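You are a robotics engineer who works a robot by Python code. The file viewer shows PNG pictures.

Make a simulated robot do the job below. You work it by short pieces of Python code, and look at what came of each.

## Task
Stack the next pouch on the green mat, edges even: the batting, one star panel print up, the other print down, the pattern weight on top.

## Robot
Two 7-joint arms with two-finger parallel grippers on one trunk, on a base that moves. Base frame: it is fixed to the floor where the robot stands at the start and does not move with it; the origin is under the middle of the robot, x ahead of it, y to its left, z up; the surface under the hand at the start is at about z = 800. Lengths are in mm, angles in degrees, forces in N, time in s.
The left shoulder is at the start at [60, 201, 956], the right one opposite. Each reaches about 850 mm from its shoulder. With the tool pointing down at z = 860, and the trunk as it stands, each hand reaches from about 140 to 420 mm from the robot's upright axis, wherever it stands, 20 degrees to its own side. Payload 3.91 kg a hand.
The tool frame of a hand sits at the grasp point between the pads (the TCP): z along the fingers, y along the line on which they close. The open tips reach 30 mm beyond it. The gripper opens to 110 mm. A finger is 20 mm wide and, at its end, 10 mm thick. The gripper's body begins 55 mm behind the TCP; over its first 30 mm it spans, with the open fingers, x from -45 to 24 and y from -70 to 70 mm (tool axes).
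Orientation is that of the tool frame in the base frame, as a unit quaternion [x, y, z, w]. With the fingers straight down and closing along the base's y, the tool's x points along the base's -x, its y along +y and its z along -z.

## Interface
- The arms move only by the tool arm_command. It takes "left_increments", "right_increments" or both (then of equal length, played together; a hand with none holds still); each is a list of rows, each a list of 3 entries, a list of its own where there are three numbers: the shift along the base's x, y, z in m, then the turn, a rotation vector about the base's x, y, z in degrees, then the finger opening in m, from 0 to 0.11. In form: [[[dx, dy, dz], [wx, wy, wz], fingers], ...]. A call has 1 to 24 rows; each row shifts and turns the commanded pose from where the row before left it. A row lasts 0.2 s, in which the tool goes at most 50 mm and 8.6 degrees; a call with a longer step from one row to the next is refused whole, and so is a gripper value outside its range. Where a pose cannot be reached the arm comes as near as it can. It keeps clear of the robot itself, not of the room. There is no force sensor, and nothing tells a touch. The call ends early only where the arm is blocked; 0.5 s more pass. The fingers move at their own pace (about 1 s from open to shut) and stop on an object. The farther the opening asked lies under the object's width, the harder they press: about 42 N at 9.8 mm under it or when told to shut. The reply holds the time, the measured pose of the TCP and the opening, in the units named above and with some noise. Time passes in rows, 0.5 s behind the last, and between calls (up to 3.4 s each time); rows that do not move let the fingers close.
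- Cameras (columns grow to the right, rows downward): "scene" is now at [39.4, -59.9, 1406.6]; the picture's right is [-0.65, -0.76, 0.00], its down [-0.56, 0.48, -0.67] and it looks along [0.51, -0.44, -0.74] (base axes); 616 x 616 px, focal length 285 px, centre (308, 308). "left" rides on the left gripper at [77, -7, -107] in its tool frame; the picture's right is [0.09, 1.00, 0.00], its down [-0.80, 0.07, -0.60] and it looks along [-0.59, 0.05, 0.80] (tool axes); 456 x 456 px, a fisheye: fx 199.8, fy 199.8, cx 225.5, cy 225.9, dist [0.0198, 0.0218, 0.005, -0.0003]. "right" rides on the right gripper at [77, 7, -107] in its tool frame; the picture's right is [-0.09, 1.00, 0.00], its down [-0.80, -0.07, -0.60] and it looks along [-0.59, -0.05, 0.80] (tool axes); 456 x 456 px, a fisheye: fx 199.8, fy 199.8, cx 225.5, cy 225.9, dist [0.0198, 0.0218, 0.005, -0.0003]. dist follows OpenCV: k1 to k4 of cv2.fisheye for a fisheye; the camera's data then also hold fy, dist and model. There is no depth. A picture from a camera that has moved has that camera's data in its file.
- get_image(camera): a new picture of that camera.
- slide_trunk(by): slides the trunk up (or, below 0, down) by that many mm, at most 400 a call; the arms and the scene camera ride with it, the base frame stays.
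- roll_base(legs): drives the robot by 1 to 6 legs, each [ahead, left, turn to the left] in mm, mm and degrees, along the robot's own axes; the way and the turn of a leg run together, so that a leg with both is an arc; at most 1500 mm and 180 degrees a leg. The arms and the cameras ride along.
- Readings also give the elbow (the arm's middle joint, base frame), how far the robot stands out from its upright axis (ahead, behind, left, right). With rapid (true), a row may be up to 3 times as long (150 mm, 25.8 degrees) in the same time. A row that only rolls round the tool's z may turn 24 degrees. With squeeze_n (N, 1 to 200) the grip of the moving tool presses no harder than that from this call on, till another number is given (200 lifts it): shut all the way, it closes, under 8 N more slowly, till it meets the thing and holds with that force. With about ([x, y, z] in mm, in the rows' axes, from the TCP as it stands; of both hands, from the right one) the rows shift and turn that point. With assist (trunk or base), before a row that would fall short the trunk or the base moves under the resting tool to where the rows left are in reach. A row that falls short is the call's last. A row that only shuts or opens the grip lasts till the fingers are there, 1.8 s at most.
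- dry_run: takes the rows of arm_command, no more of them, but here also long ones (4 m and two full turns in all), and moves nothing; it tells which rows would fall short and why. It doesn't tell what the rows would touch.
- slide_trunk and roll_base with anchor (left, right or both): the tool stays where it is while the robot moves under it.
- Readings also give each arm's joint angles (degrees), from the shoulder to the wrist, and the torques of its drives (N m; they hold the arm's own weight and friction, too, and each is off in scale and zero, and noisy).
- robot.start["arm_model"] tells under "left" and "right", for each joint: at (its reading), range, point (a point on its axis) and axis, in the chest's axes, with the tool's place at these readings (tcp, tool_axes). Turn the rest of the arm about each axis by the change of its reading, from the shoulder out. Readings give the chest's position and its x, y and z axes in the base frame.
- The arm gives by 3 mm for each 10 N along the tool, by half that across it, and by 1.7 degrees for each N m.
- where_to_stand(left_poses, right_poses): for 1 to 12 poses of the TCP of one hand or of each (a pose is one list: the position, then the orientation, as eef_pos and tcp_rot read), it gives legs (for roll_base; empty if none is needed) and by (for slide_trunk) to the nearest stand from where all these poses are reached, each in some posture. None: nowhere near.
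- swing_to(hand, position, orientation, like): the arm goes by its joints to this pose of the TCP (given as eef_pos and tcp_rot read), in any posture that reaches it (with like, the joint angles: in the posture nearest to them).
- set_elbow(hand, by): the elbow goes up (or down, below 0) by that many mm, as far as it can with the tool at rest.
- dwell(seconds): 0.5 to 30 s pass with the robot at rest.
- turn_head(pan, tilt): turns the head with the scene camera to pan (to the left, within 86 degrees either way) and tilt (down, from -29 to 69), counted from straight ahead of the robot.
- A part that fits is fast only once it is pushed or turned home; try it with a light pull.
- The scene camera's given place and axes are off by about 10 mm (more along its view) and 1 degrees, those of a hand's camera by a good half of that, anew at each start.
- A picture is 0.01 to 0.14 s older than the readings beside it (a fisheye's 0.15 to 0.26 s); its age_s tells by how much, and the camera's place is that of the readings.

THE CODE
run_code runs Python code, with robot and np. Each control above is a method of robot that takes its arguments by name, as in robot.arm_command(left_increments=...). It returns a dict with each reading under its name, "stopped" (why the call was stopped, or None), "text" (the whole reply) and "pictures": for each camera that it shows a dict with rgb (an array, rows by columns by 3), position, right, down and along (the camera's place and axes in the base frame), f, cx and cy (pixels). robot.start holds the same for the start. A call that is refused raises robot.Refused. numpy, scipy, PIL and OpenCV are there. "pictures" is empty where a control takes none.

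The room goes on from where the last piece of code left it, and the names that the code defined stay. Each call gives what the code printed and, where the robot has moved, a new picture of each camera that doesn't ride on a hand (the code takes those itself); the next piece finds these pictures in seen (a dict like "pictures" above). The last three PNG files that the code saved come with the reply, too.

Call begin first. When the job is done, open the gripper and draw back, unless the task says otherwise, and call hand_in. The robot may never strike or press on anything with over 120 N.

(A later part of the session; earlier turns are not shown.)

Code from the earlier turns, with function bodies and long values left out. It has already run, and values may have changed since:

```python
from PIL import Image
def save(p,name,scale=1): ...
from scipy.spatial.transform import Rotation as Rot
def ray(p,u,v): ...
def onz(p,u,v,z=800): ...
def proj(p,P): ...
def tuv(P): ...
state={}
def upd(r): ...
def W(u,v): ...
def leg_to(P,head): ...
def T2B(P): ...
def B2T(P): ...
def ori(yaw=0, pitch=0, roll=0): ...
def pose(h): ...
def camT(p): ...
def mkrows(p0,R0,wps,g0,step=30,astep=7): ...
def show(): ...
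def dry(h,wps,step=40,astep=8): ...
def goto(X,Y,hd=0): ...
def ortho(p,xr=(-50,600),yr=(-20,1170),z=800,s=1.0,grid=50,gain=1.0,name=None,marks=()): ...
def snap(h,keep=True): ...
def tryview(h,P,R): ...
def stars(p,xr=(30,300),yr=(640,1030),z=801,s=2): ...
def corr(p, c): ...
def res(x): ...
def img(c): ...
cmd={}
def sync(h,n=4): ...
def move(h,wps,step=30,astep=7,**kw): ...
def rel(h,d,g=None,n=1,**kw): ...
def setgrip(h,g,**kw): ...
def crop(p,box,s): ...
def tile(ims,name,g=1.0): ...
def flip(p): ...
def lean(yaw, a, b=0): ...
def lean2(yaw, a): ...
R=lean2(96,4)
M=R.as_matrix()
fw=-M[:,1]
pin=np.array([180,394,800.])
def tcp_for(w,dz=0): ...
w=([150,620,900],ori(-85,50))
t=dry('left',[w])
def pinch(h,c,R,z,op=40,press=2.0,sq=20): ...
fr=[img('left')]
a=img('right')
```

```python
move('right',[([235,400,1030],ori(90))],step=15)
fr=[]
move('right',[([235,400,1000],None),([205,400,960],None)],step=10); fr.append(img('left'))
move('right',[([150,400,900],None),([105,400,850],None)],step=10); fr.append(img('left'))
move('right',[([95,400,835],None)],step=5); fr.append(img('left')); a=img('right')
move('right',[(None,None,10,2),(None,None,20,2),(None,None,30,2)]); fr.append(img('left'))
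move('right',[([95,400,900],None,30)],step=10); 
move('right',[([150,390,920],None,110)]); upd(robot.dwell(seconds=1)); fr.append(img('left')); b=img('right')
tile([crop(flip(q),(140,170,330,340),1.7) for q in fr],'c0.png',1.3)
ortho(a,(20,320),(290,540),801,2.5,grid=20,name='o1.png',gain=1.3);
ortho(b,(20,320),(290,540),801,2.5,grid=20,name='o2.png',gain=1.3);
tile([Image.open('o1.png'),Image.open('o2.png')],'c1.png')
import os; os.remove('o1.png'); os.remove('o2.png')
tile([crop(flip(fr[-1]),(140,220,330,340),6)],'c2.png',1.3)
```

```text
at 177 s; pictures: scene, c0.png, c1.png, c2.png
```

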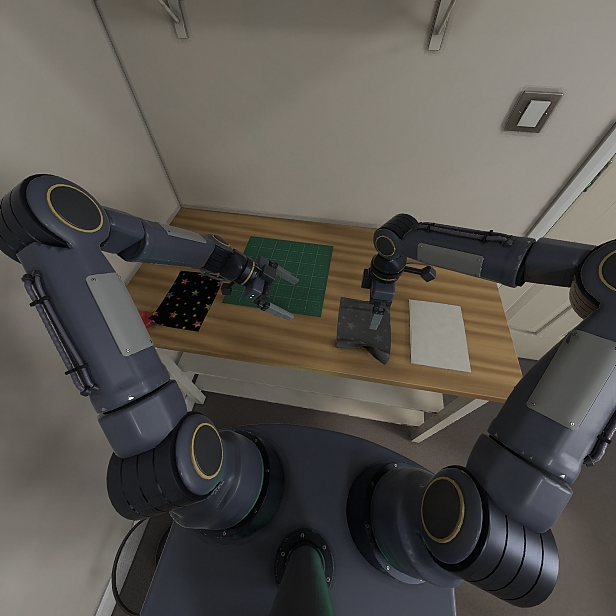

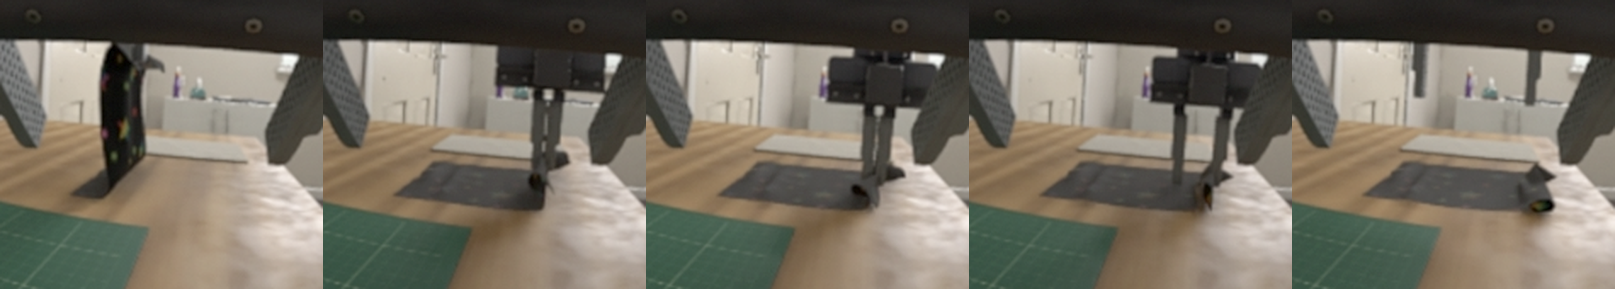

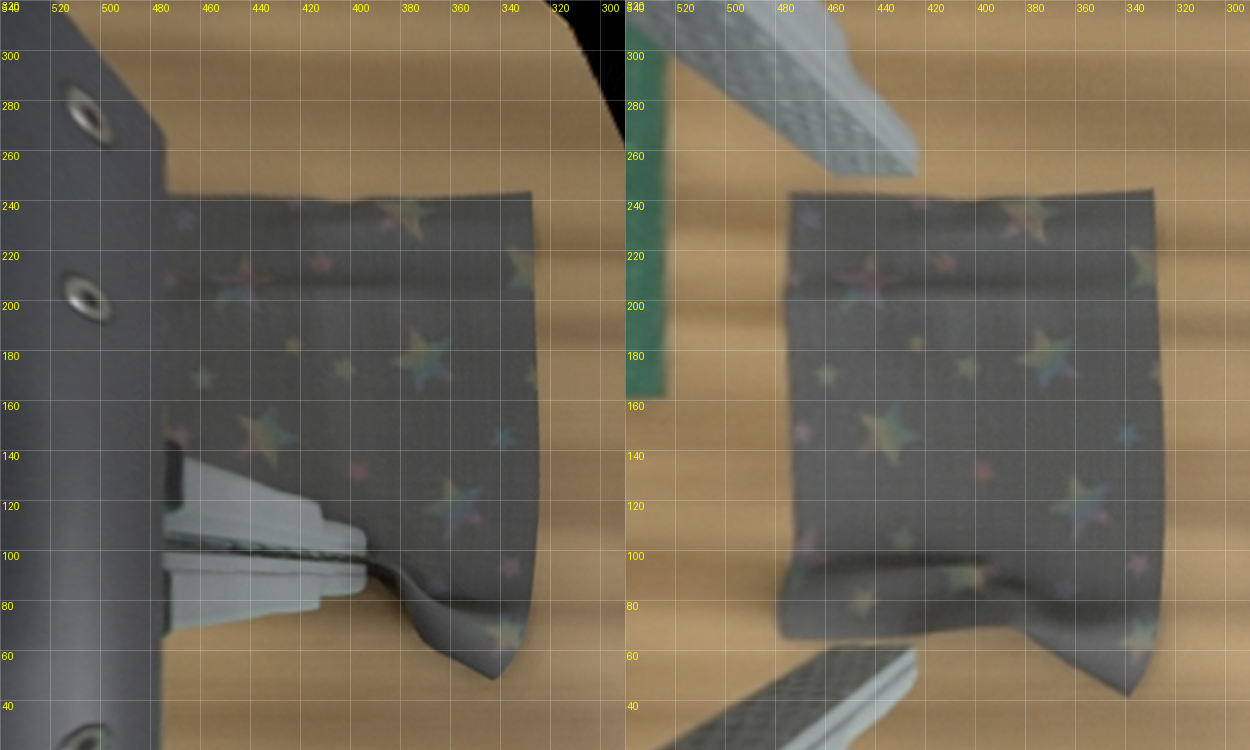

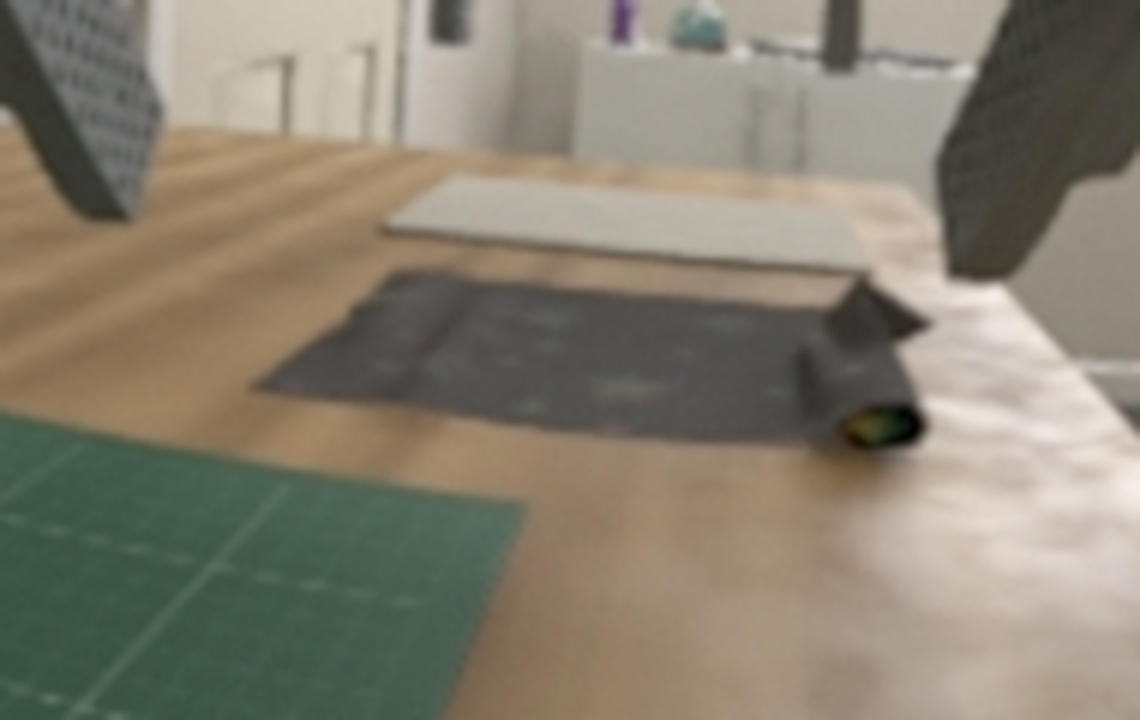

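```python
move('right',[([160,402,880],ori(0),80)])
move('right',[([160,402,836],None,80),([160,402,829],None,80,3)])
print(pose('right')[0].round(1))
fr=[img('left')]; gr=[img('right')]
for x in (195,230):
    move('right',[([x,402,829],None)],step=7); fr.append(img('left')); gr.append(img('right'))
tile([crop(flip(q),(140,200,330,340),2.8) for q in fr],'c0.png',1.3)
tile([crop(q,(100,20,360,260),2) for q in gr],'c1.png',1.3)
```

```text
[159.9 403.7 831.8]
at 184 s; pictures: scene, c0.png, c1.png
```

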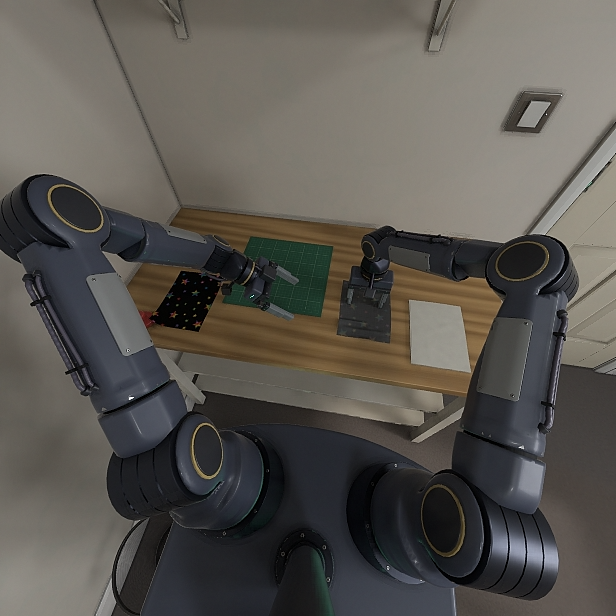

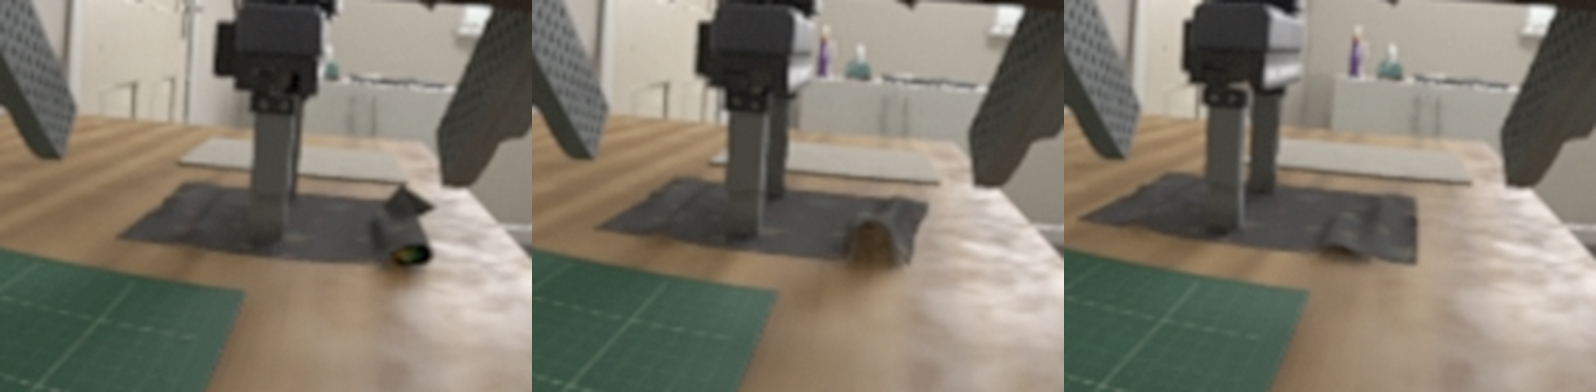

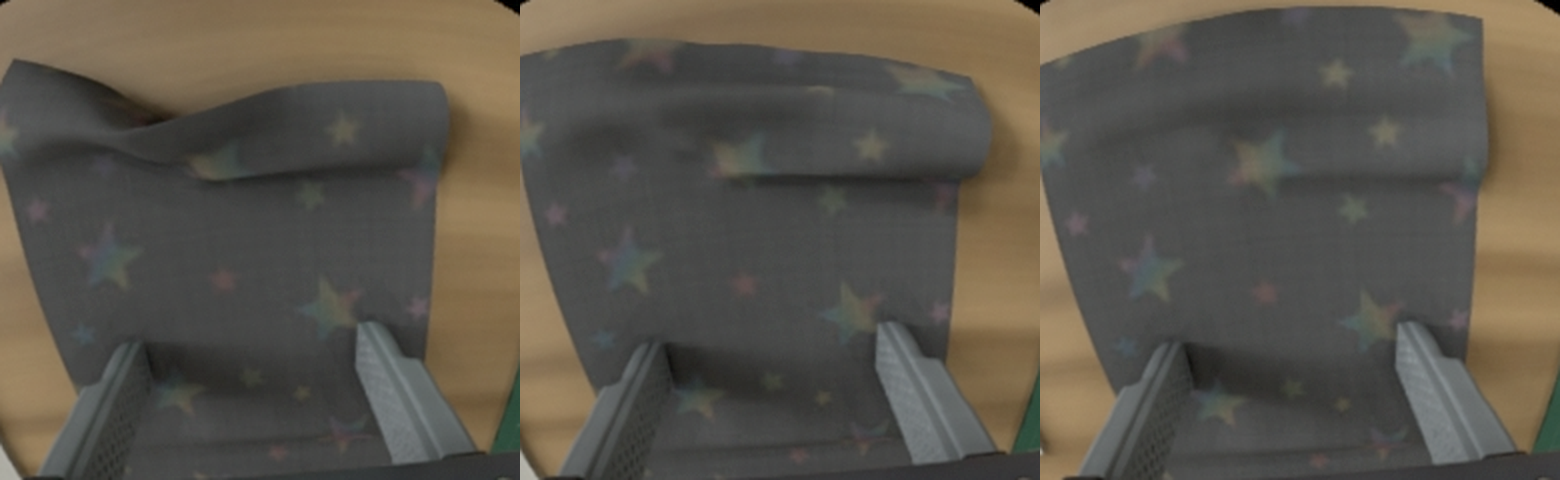

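```python
move('right',[([230,402,850],None)],step=10)
move('right',[([215,402,920],None,110)])
upd(robot.dwell(seconds=0.5))
b=img('right'); a=img('left')
ortho(b,(50,340),(290,540),801,3,grid=20,name='o1.png',gain=1.3);
tile([crop(flip(a),(140,230,330,340),6)],'c2.png',1.3)
```

```text
at 187 s; pictures: scene, o1.png, c2.png
```

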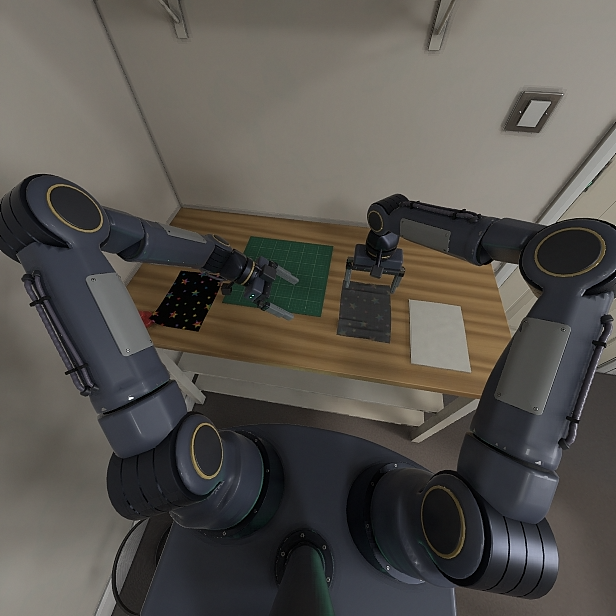

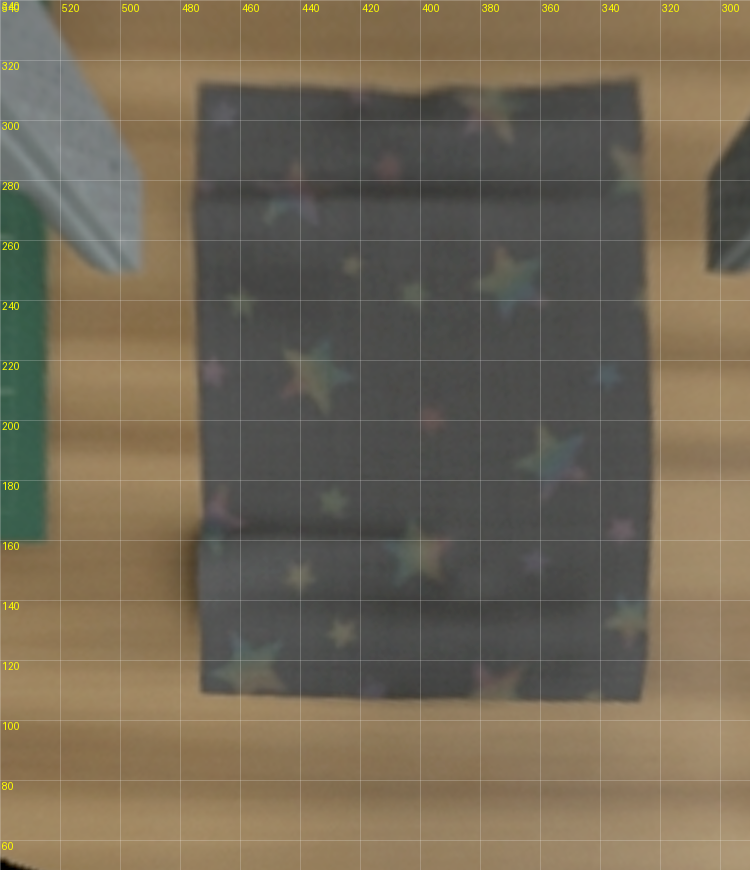

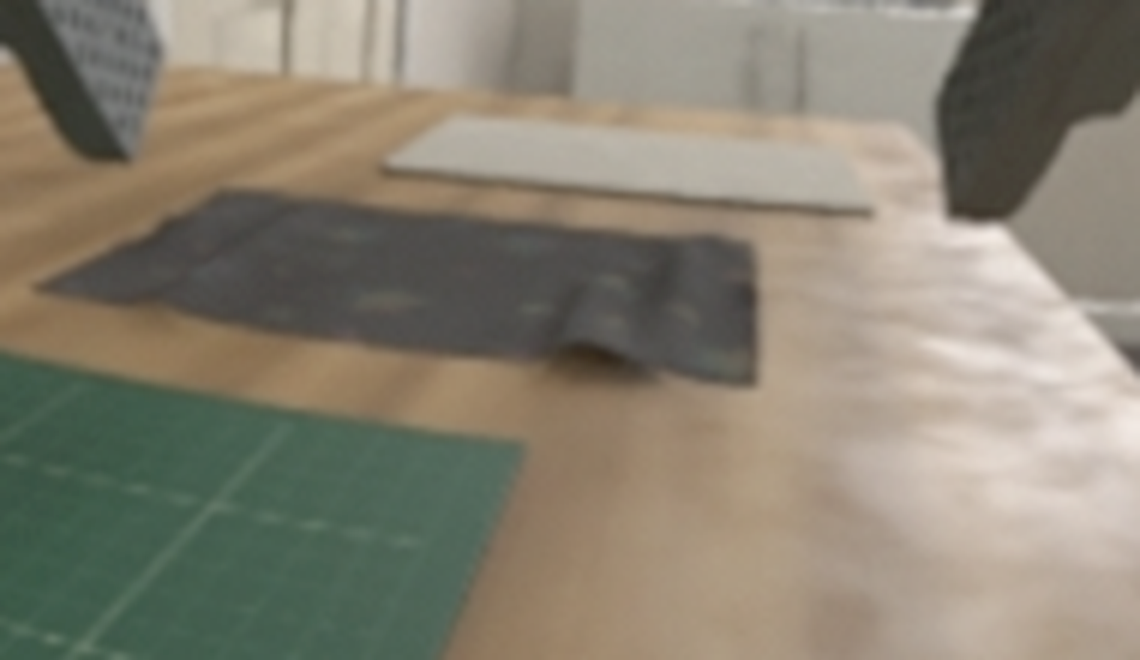

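```python
def pat(h,x,y,z,R,op,press=2.5):
    move(h,[([x,y,z+30+18],R,op)])
    move(h,[([x,y,z+30-press],R,op,4),(None,None,None,1),([x,y,z+30+18],R,op,2)])
pat('right',150,445,800,ori(0),30)
pat('right',131,360,800,ori(0),30)
move('right',[([215,402,920],None,110)])
upd(robot.dwell(seconds=0.5))
b=img('right'); a=img('left')
ortho(b,(50,340),(290,540),801,3,grid=20,name='o1.png',gain=1.3);
tile([crop(flip(a),(140,230,330,340),6)],'c2.png',1.3)
```

```text
at 195 s; pictures: scene, o1.png, c2.png
```

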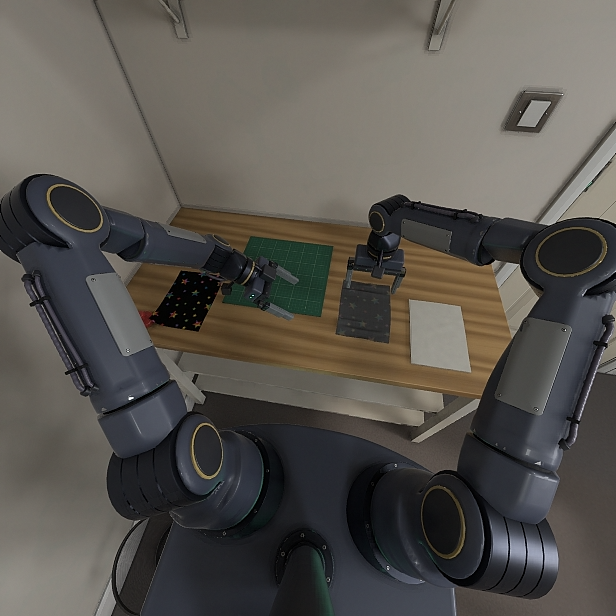

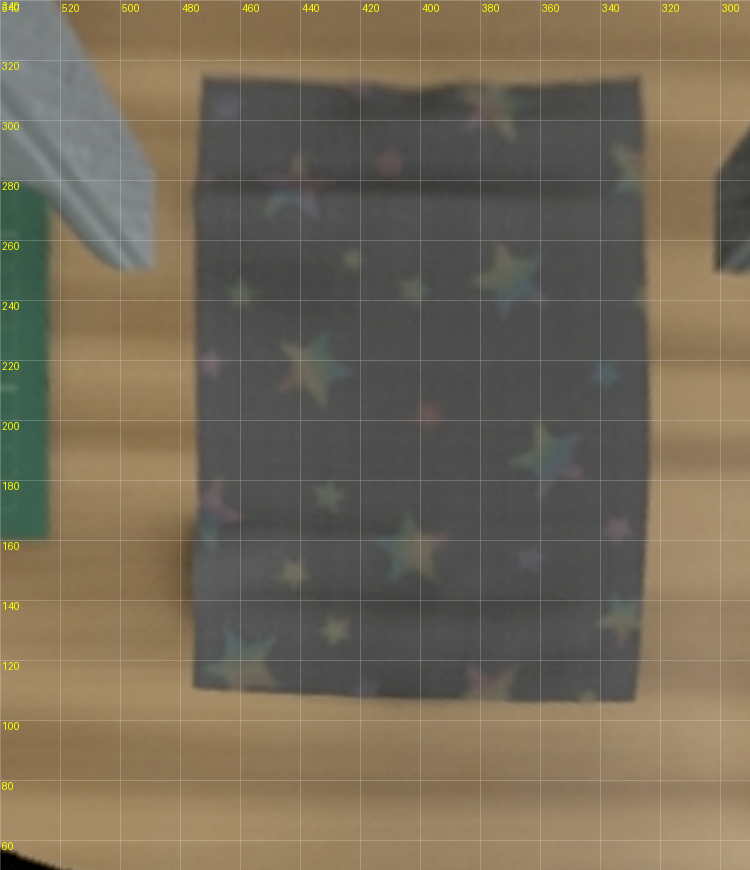

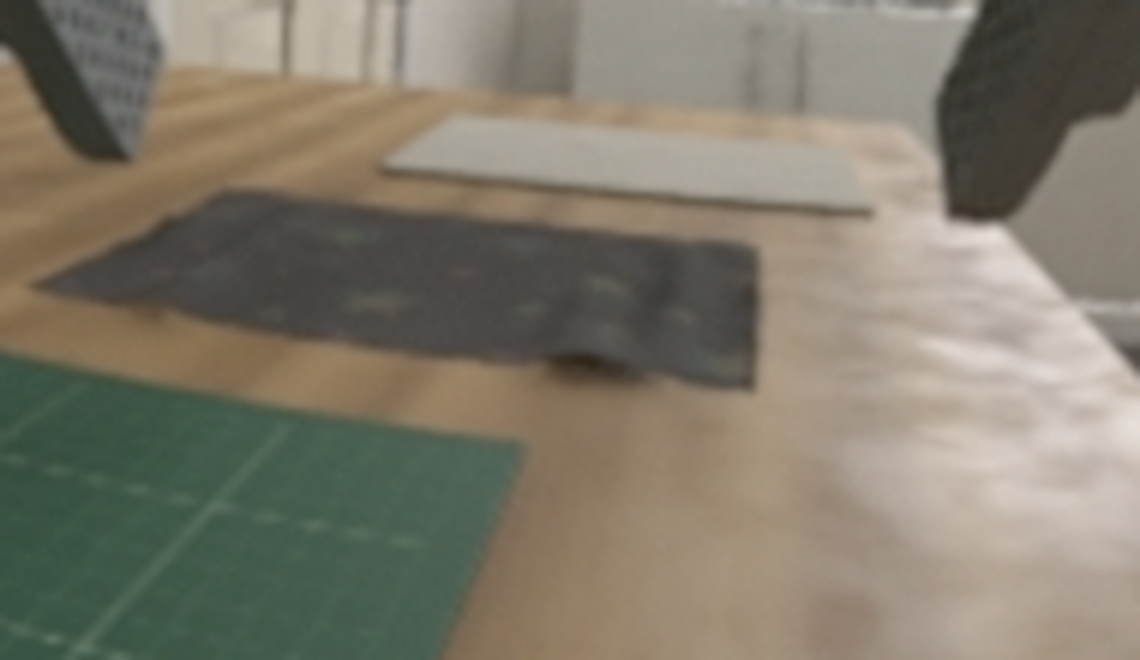

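```python
move('right',[([150,200,930],ori(0),110)])
upd(robot.dwell(seconds=0.5))
b=img('right')
ortho(b,(-30,300),(100,300),804,3,grid=20,name='o1.png',gain=1.0);
for v in (10,):
    pass
o=ortho(b,(-30,30),(100,300),800,4).astype(float)
prof=o[...,0].mean(1)-o[...,2].mean(1); 
for c in (50,400,750):
    pr_=(o[:,c-40:c+40,0]-o[:,c-40:c+40,2]).mean(1); k=np.argmin(np.gradient(pr_)); print('edge X',30-k/4,'at Y',300-c/4)
for P in ([-24,200,825],[-60,200,860]):
    print(dry('right',[([50,200,930],lean(90,45)),(P,lean(90,45))]))
print(dry('right',[([50,200,1000],lean(90,45)),([300,660,1000],None),([180,660,835],None)]))
print(dry('left',[([100,700,1000],lean(-90,45)),([-60,900,860],None),([-24,900,825],None)]))
```

```text
edge X -1.25 at Y 287.5
edge X -0.5 at Y 200.0
edge X -0.25 at Y 112.5
every row is in reach
right hand would fall short: row 2 (row 2: joint 4, 5 at its end (1 is at the shoulder); short by 72.0 mm and 0.0 degrees; the last pose is in reach with the trunk moved by -200.0 mm; with assist the robot looks for a place from which the rows are in reach)
right hand would fall short: row 3 (row 3: the arm would meet the other arm; short by 108.0 mm and 0.0 degrees; the last pose is in reach with the trunk moved by -200.0 mm; with assist the robot looks for a place from which the rows are in reach)
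every row is in reach
at 197 s; pictures: scene, o1.png
```

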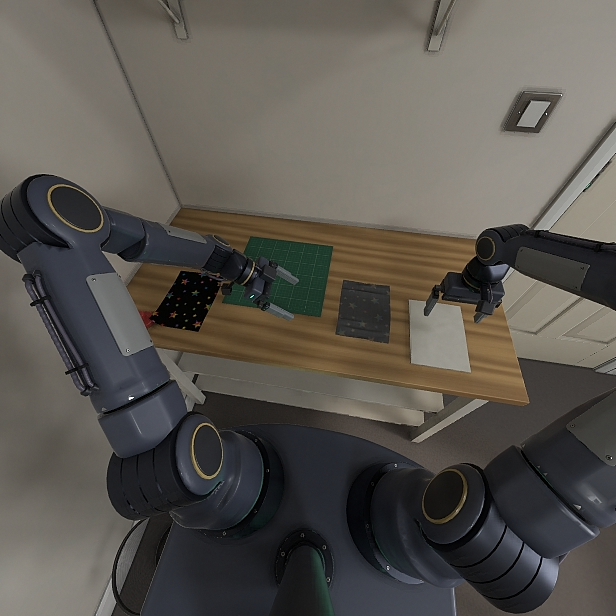

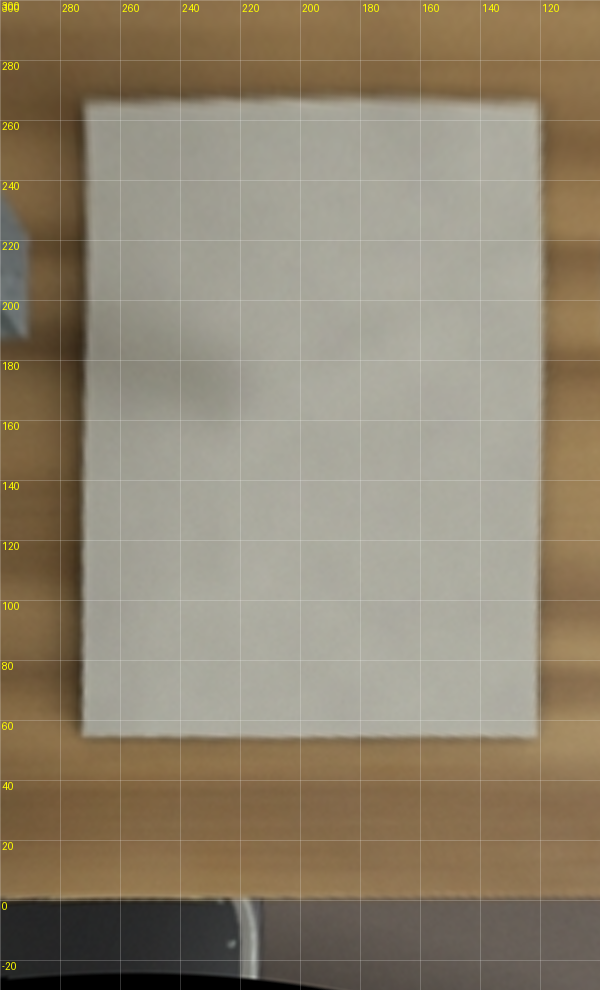

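```python
move('left',[([100,850,950],ori(-85,30))])
move('right',[([110,196,860],ori(0),70)])
move('right',[([110,196,840],None)])
for i in range(8):
    rel('right',[0,0,-1.5]); z=pose('right')[0][2]
    print(cmd['right'][0][2],round(z,1),state['right_joint torques'][:4])
    if z-cmd['right'][0][2]>2.2 and i>1: break
a=img('right')
move('right',[([30,196,cmd['right'][0][2]],None)],step=8)
b=img('right')
rel('right',[0,0,30],n=3)
move('right',[([90,196,920],None,110)])
upd(robot.dwell(seconds=0.5))
c=img('right')
tile([crop(q,(60,0,400,280),2.2) for q in (a,b)],'c1.png',1.0)
ortho(c,(-50,250),(100,300),804,3,grid=20,name='o1.png',gain=1.0);
```

```text
838.5 837.6 [-5.57, -14.84, 4.35, -2.98]
837.0 835.0 [-5.71, -14.59, 4.14, -2.8]
835.5 835.4 [-5.9, -14.7, 4.1, -2.77]
834.0 834.4 [-5.48, -13.71, 3.4, -2.29]
832.5 834.0 [-3.67, -12.72, 2.7, -2.81]
831.0 832.9 [-4.04, -11.75, 1.71, -2.6]
829.5 832.8 [-3.97, -10.06, 1.31, -0.97]
deviation [ 4.4 -0.   3.5] 0.6
at 211 s; pictures: scene, c1.png, o1.png
```

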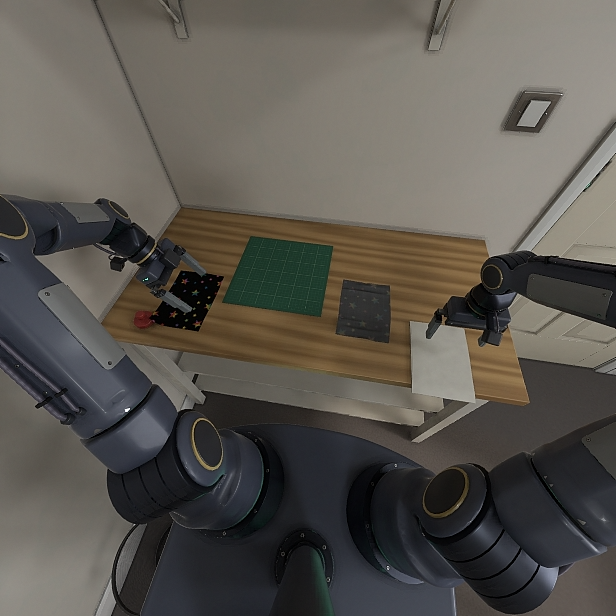

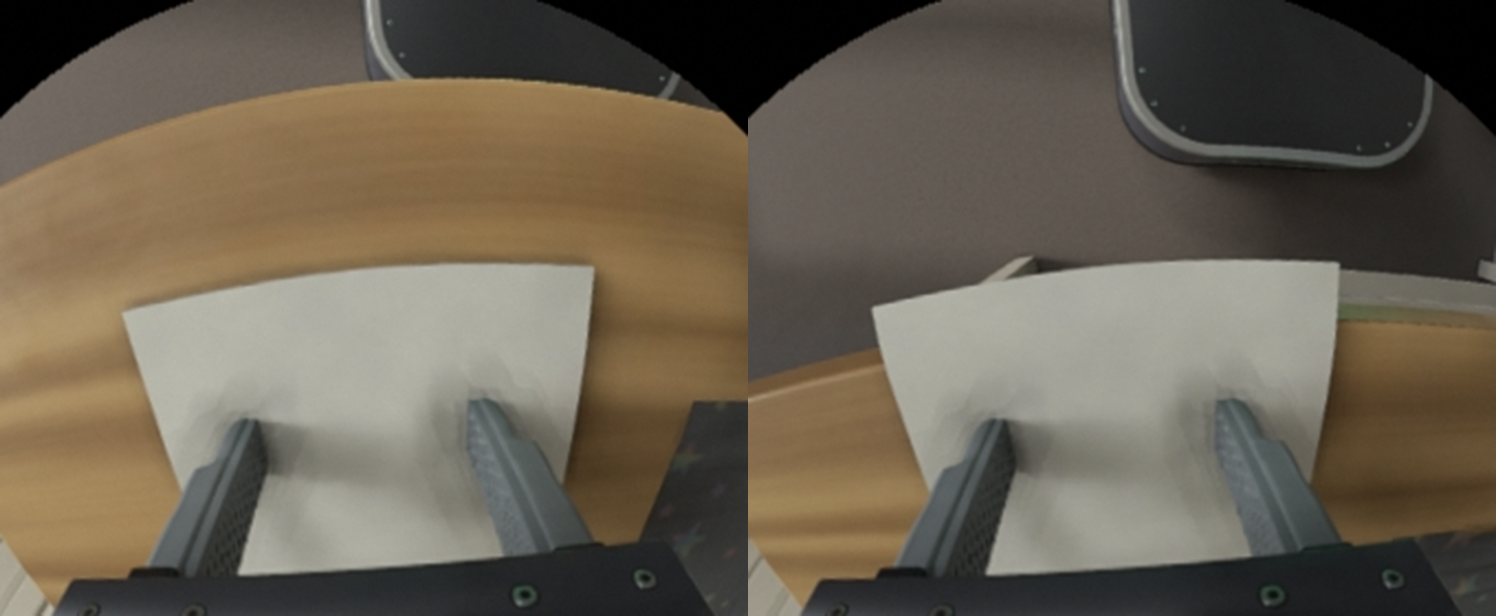

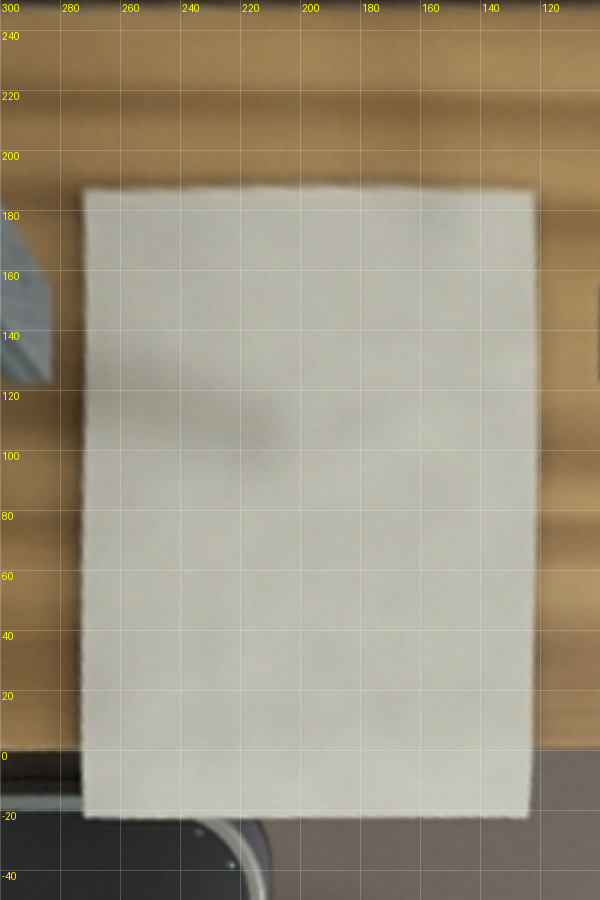

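```python
move('right',[([140,196,1050],lean(60,20),70)])
move('left',[([140,850,1060],None)])
goto(-410,472)
upd(robot.slide_trunk(by=-90))
sync('left',3); sync('right',3)
show()
def tipP(T,R): return np.array(T,float)-30*R.as_matrix()[:,2]
RG=lean(90,43)
zt=RG.as_matrix()[:,2]
Tg=np.array([-2,197,804.])
print(dry('right',[([30,197,930],RG),(tipP(Tg-45*zt,RG),RG),(tipP(Tg,RG),RG),([50,197,1030],RG),([280,660,1020],RG),([165,660,835],RG)]))
print(dry('right',[([30,400,930],RG),(tipP(Tg-45*zt+[0,203,0],RG),RG),(tipP(Tg+[0,203,0],RG),RG),([50,400,1030],RG)]))
```

```text
left [ 63.7 856.1 973.2] z [ 0.049 -0.499 -0.865] y [ 0.995  0.101 -0.002] grip 109.8 elbow [-224.  838. 1235.] q [25.7, 24.8, -0.9, 72.1, 10.5, 85.2, -112.5]
right [ 72.2 200.8 959.1] z [ 0.344  0.002 -0.939] y [-0.819  0.49  -0.299] grip 70.4 elbow [-280.  104. 1252.] q [41.9, 16.1, 49.0, 103.5, -41.9, 52.7, -38.0]
robot [-412.  476.] 0.1 trunk [-410.0, 180.0] t 220.6
right hand would fall short: row 5 (row 5: joint 4 at its end (1 is at the shoulder); short by 7.0 mm and 0.0 degrees; another posture of the arm reaches the last pose; with assist the robot looks for a place from which the rows are in reach)
every row is in reach
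at 221 s; pictures: scene
```

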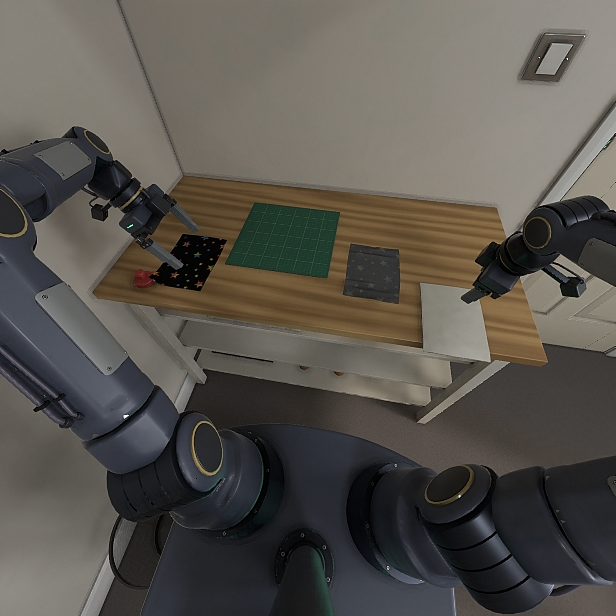

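```python
move('right',[([30,197,930],RG,70),(tipP(Tg-40*zt,RG),RG,70)])
upd(robot.dwell(seconds=0.5))
a=img('right')
ortho(a,(-60,250),(80,320),802,2.5,grid=20,name='o1.png',gain=1.0);
save(a,'c0.png',2)
show()
```

```text
left [ 63.7 856.1 973.2] z [ 0.049 -0.499 -0.865] y [ 0.995  0.101 -0.002] grip 109.8 elbow [-223.  838. 1233.] q [25.6, 24.8, -0.9, 71.9, 10.5, 85.4, -112.4]
right [-52.  198.3 855.6] z [ 0.682  0.001 -0.731] y [-0.731 -0.001 -0.682] grip 70.4 elbow [-344.  126. 1271.] q [75.3, 6.1, 57.3, 148.1, -164.6, 18.9, 45.0]
robot [-412.  476.] 0.1 trunk [-410.0, 180.0] t 223.8
at 224 s; pictures: scene, o1.png, c0.png
```

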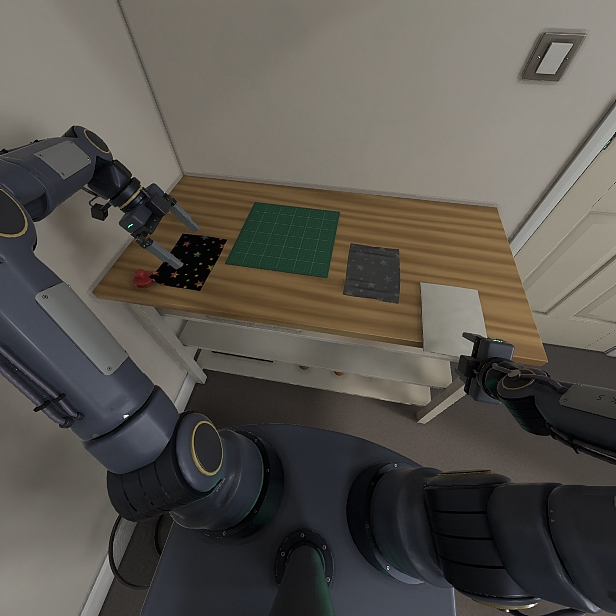

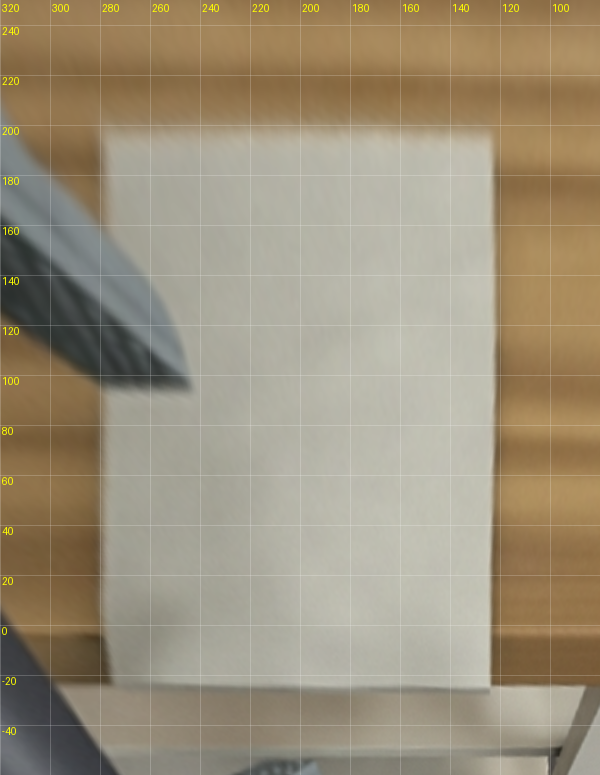

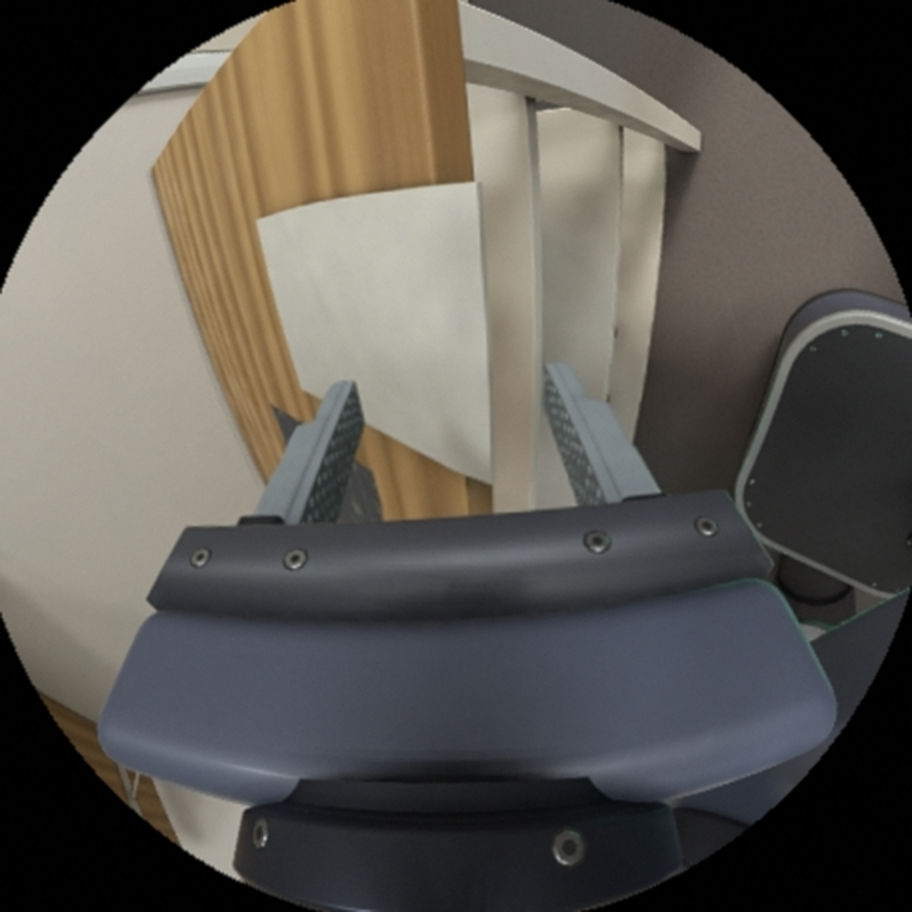

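```python
Tg=np.array([-3,199,805.])
move('right',[(tipP(Tg,RG),RG,70)],step=10)
fr=[img('right')]
move('right',[(None,None,50,2),(None,None,30,2),(None,None,16,2)]); fr.append(img('right'))
move('right',[(None,None,0,1)],squeeze_n=15); upd(robot.dwell(seconds=0.5)); fr.append(img('right'))
print(state['right_grip_width'],pose('right')[0].round(1))
move('right',[(tipP(Tg+[5,0,40],RG),RG)],step=8); fr.append(img('right'))
print(state['right_grip_width'])
tile([crop(q,(120,50,320,280),2) for q in fr],'c0.png',1.0)
show()
```

```text
2.8 [-24.7 200.7 827.4]
2.8
left [ 63.6 856.1 973.2] z [ 0.049 -0.499 -0.865] y [ 0.995  0.101 -0.002] grip 109.8 elbow [-223.  838. 1235.] q [25.6, 24.8, -0.9, 71.9, 10.5, 85.5, -112.4]
right [-18.8 199.3 867.1] z [ 0.682  0.002 -0.732] y [-0.732  0.001 -0.682] grip 2.8 elbow [-333.  120. 1266.] q [64.4, 7.6, 51.7, 142.3, -145.6, 16.9, 29.3]
robot [-412.  476.] 0.1 trunk [-410.0, 180.0] t 234.0
at 234 s; pictures: scene, c0.png
```

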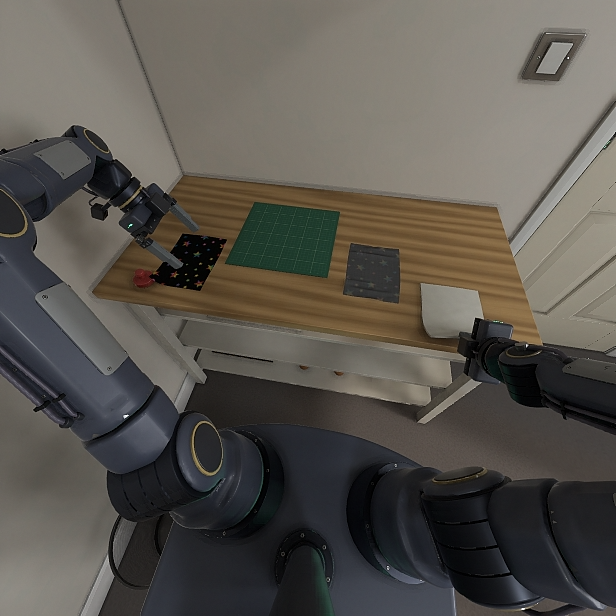

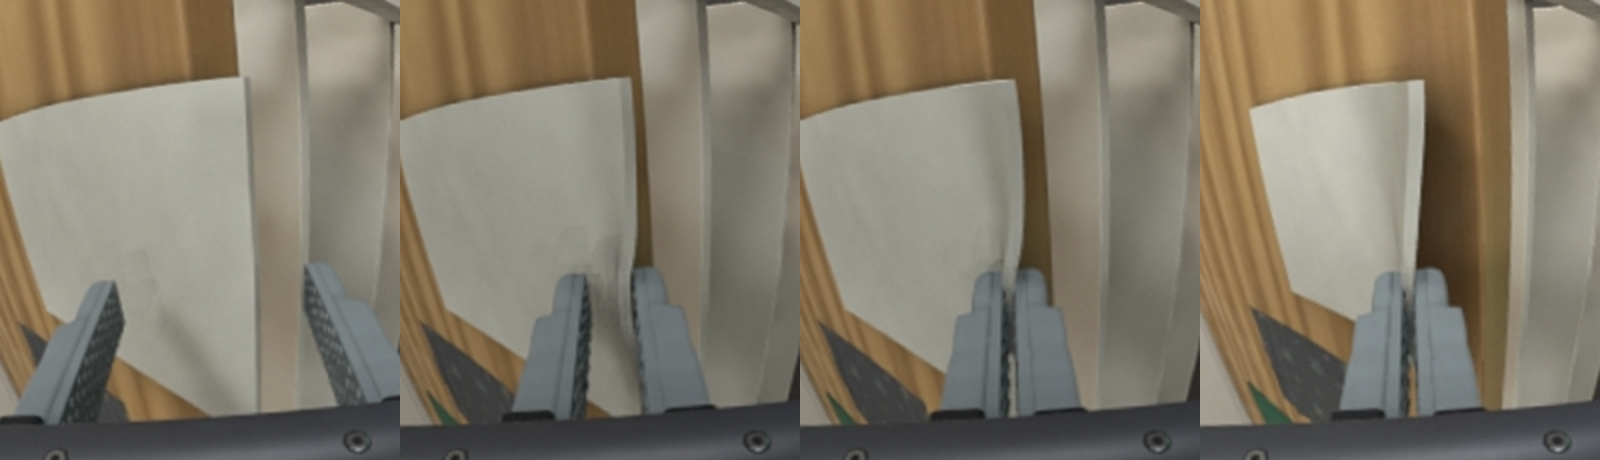

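```python
w=([190,860,900],ori(-60,42))
t=dry('left',[w]); print(t)
if 'every row' in t: move('left',[w])
move('right',[(tipP([30,199,920],RG),RG),(tipP([90,199,1030],RG),RG)],step=15)
upd(robot.dwell(seconds=0.5))
s1=img('scene'); print(state['right_grip_width'])
wp=[(tipP([200,450,1030],RG),RG),(tipP([260,660,1030],RG),RG)]
t=dry('right',wp); print(t)
if 'every row' in t: move('right',wp,step=20)
upd(robot.dwell(seconds=1))
a=img('left'); save(flip(a),'c0.png',2)
save(img('right'),'c1.png',2)
show()
```

```text
every row is in reach
2.8
every row is in reach
left [191.7 860.3 897.7] z [ 0.331 -0.584 -0.741] y [ 0.87   0.494 -0.002] grip 109.8 elbow [-149.  865. 1160.] q [28.0, 43.2, -0.2, 58.2, 26.1, 70.9, -99.2]
right [ 239.8  661.5 1052.7] z [ 0.68   0.    -0.733] y [-0.733 -0.002 -0.68 ] grip 2.8 elbow [-104.  425. 1132.] q [-38.8, 72.5, 33.0, 22.6, -76.8, 75.1, -40.1]
robot [-412.  476.] 0.1 trunk [-410.0, 180.0] t 248.0
at 248 s; pictures: scene, c0.png, c1.png
```

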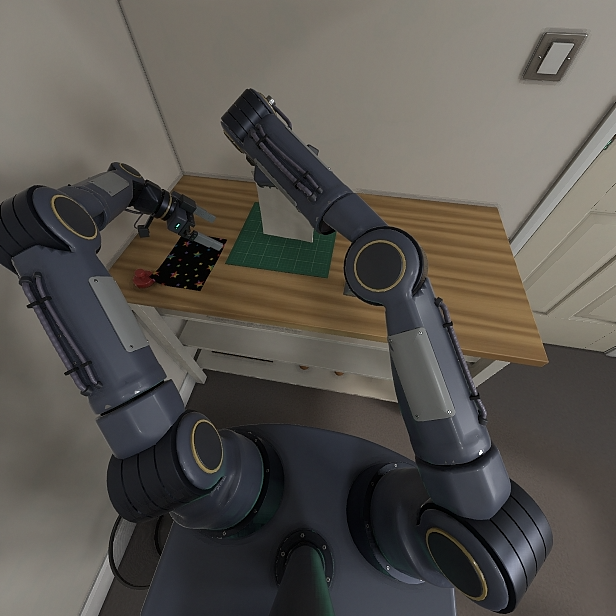

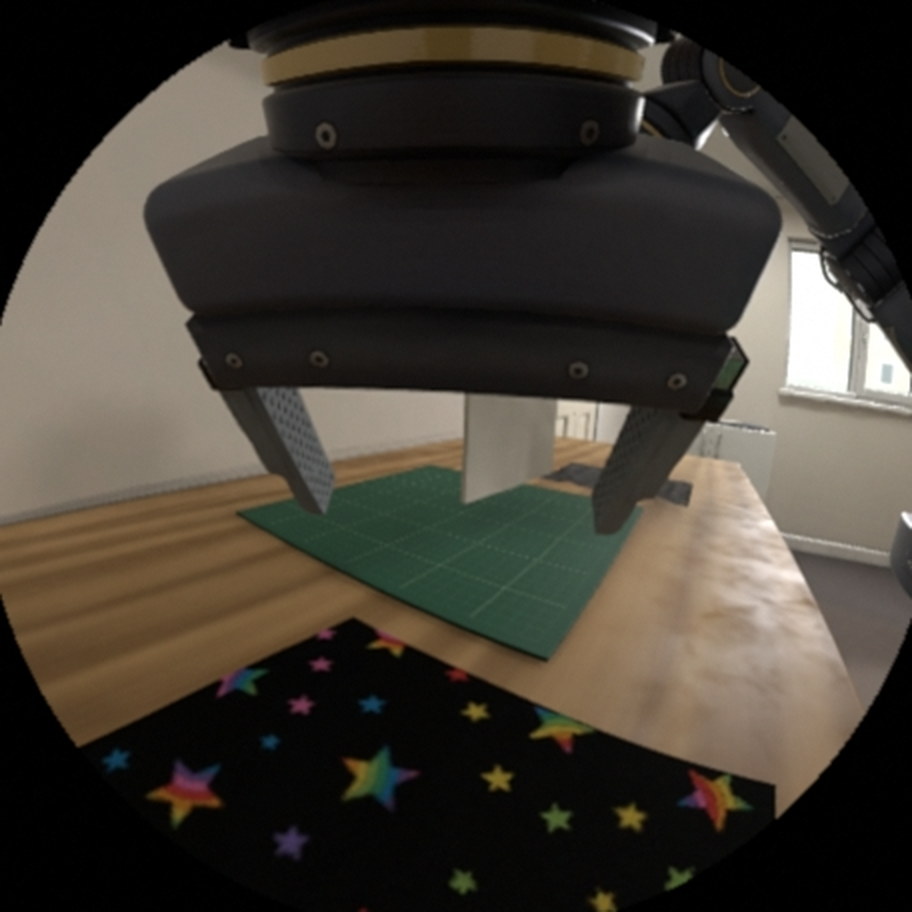

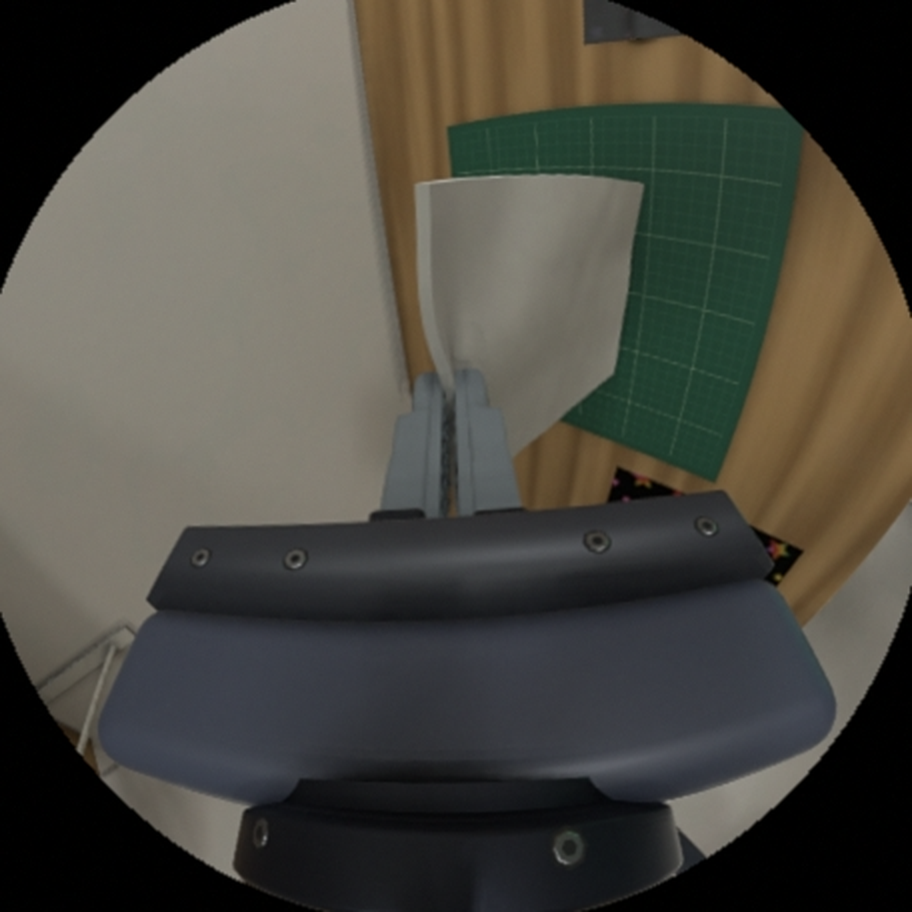

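```python
goto(-337,490)
sync('left',2); sync('right',3)
show()
R2=lean(90,58)
wp=[(tipP([365,665,1020],R2),R2),(tipP([365,665,985],R2),R2),(tipP([300,665,930],RG),RG),(tipP([205,665,815],RG),RG)]
print(dry('right',wp))
```

```text
left [266.7 873.1 897.1] z [ 0.328 -0.585 -0.741] y [ 0.871  0.492 -0.003] grip 109.8 elbow [ -70.  880. 1159.] q [28.0, 43.2, -0.2, 58.2, 26.1, 70.9, -99.2]
right [ 314.2  672.8 1052.8] z [ 0.682 -0.003 -0.731] y [-0.731  0.002 -0.682] grip 2.8 elbow [ -27.  440. 1131.] q [-38.7, 72.4, 33.0, 22.9, -76.8, 75.1, -40.0]
robot [-334.  487.] 0.1 trunk [-410.0, 180.0] t 252.4
every row is in reach
at 252 s; pictures: scene
```

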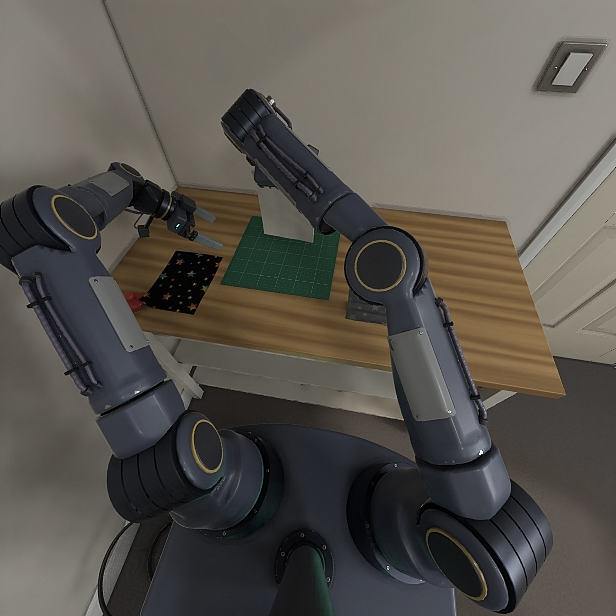

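```python
YS=672
R2=lean(90,55)
fr=[]
move('right',[(tipP([372,YS,1015],R2),R2)],step=10,astep=3); upd(robot.dwell(seconds=0.5)); fr.append(img('left'))
move('right',[(tipP([372,YS,992],R2),R2),(tipP([350,YS,978],R2),R2),(tipP([322,YS,953],R2),R2)],step=8); fr.append(img('left'))
move('right',[(tipP([282,YS,908],R2),R2)],step=10); fr.append(img('left'))
move('right',[(tipP([243,YS,860],lean(90,48)),lean(90,48)),(tipP([222,YS,830],RG),RG)],step=10); fr.append(img('left'))
tile([crop(flip(q),(120,170,340,340),1.8) for q in fr],'c0.png',1.0)
a=img('right'); save(a,'c1.png',2)
ortho(a,(130,480),(500,850),807,2.4,grid=20,name='o1.png');
```

```text
at 262 s; pictures: scene, c0.png, c1.png, o1.png
```

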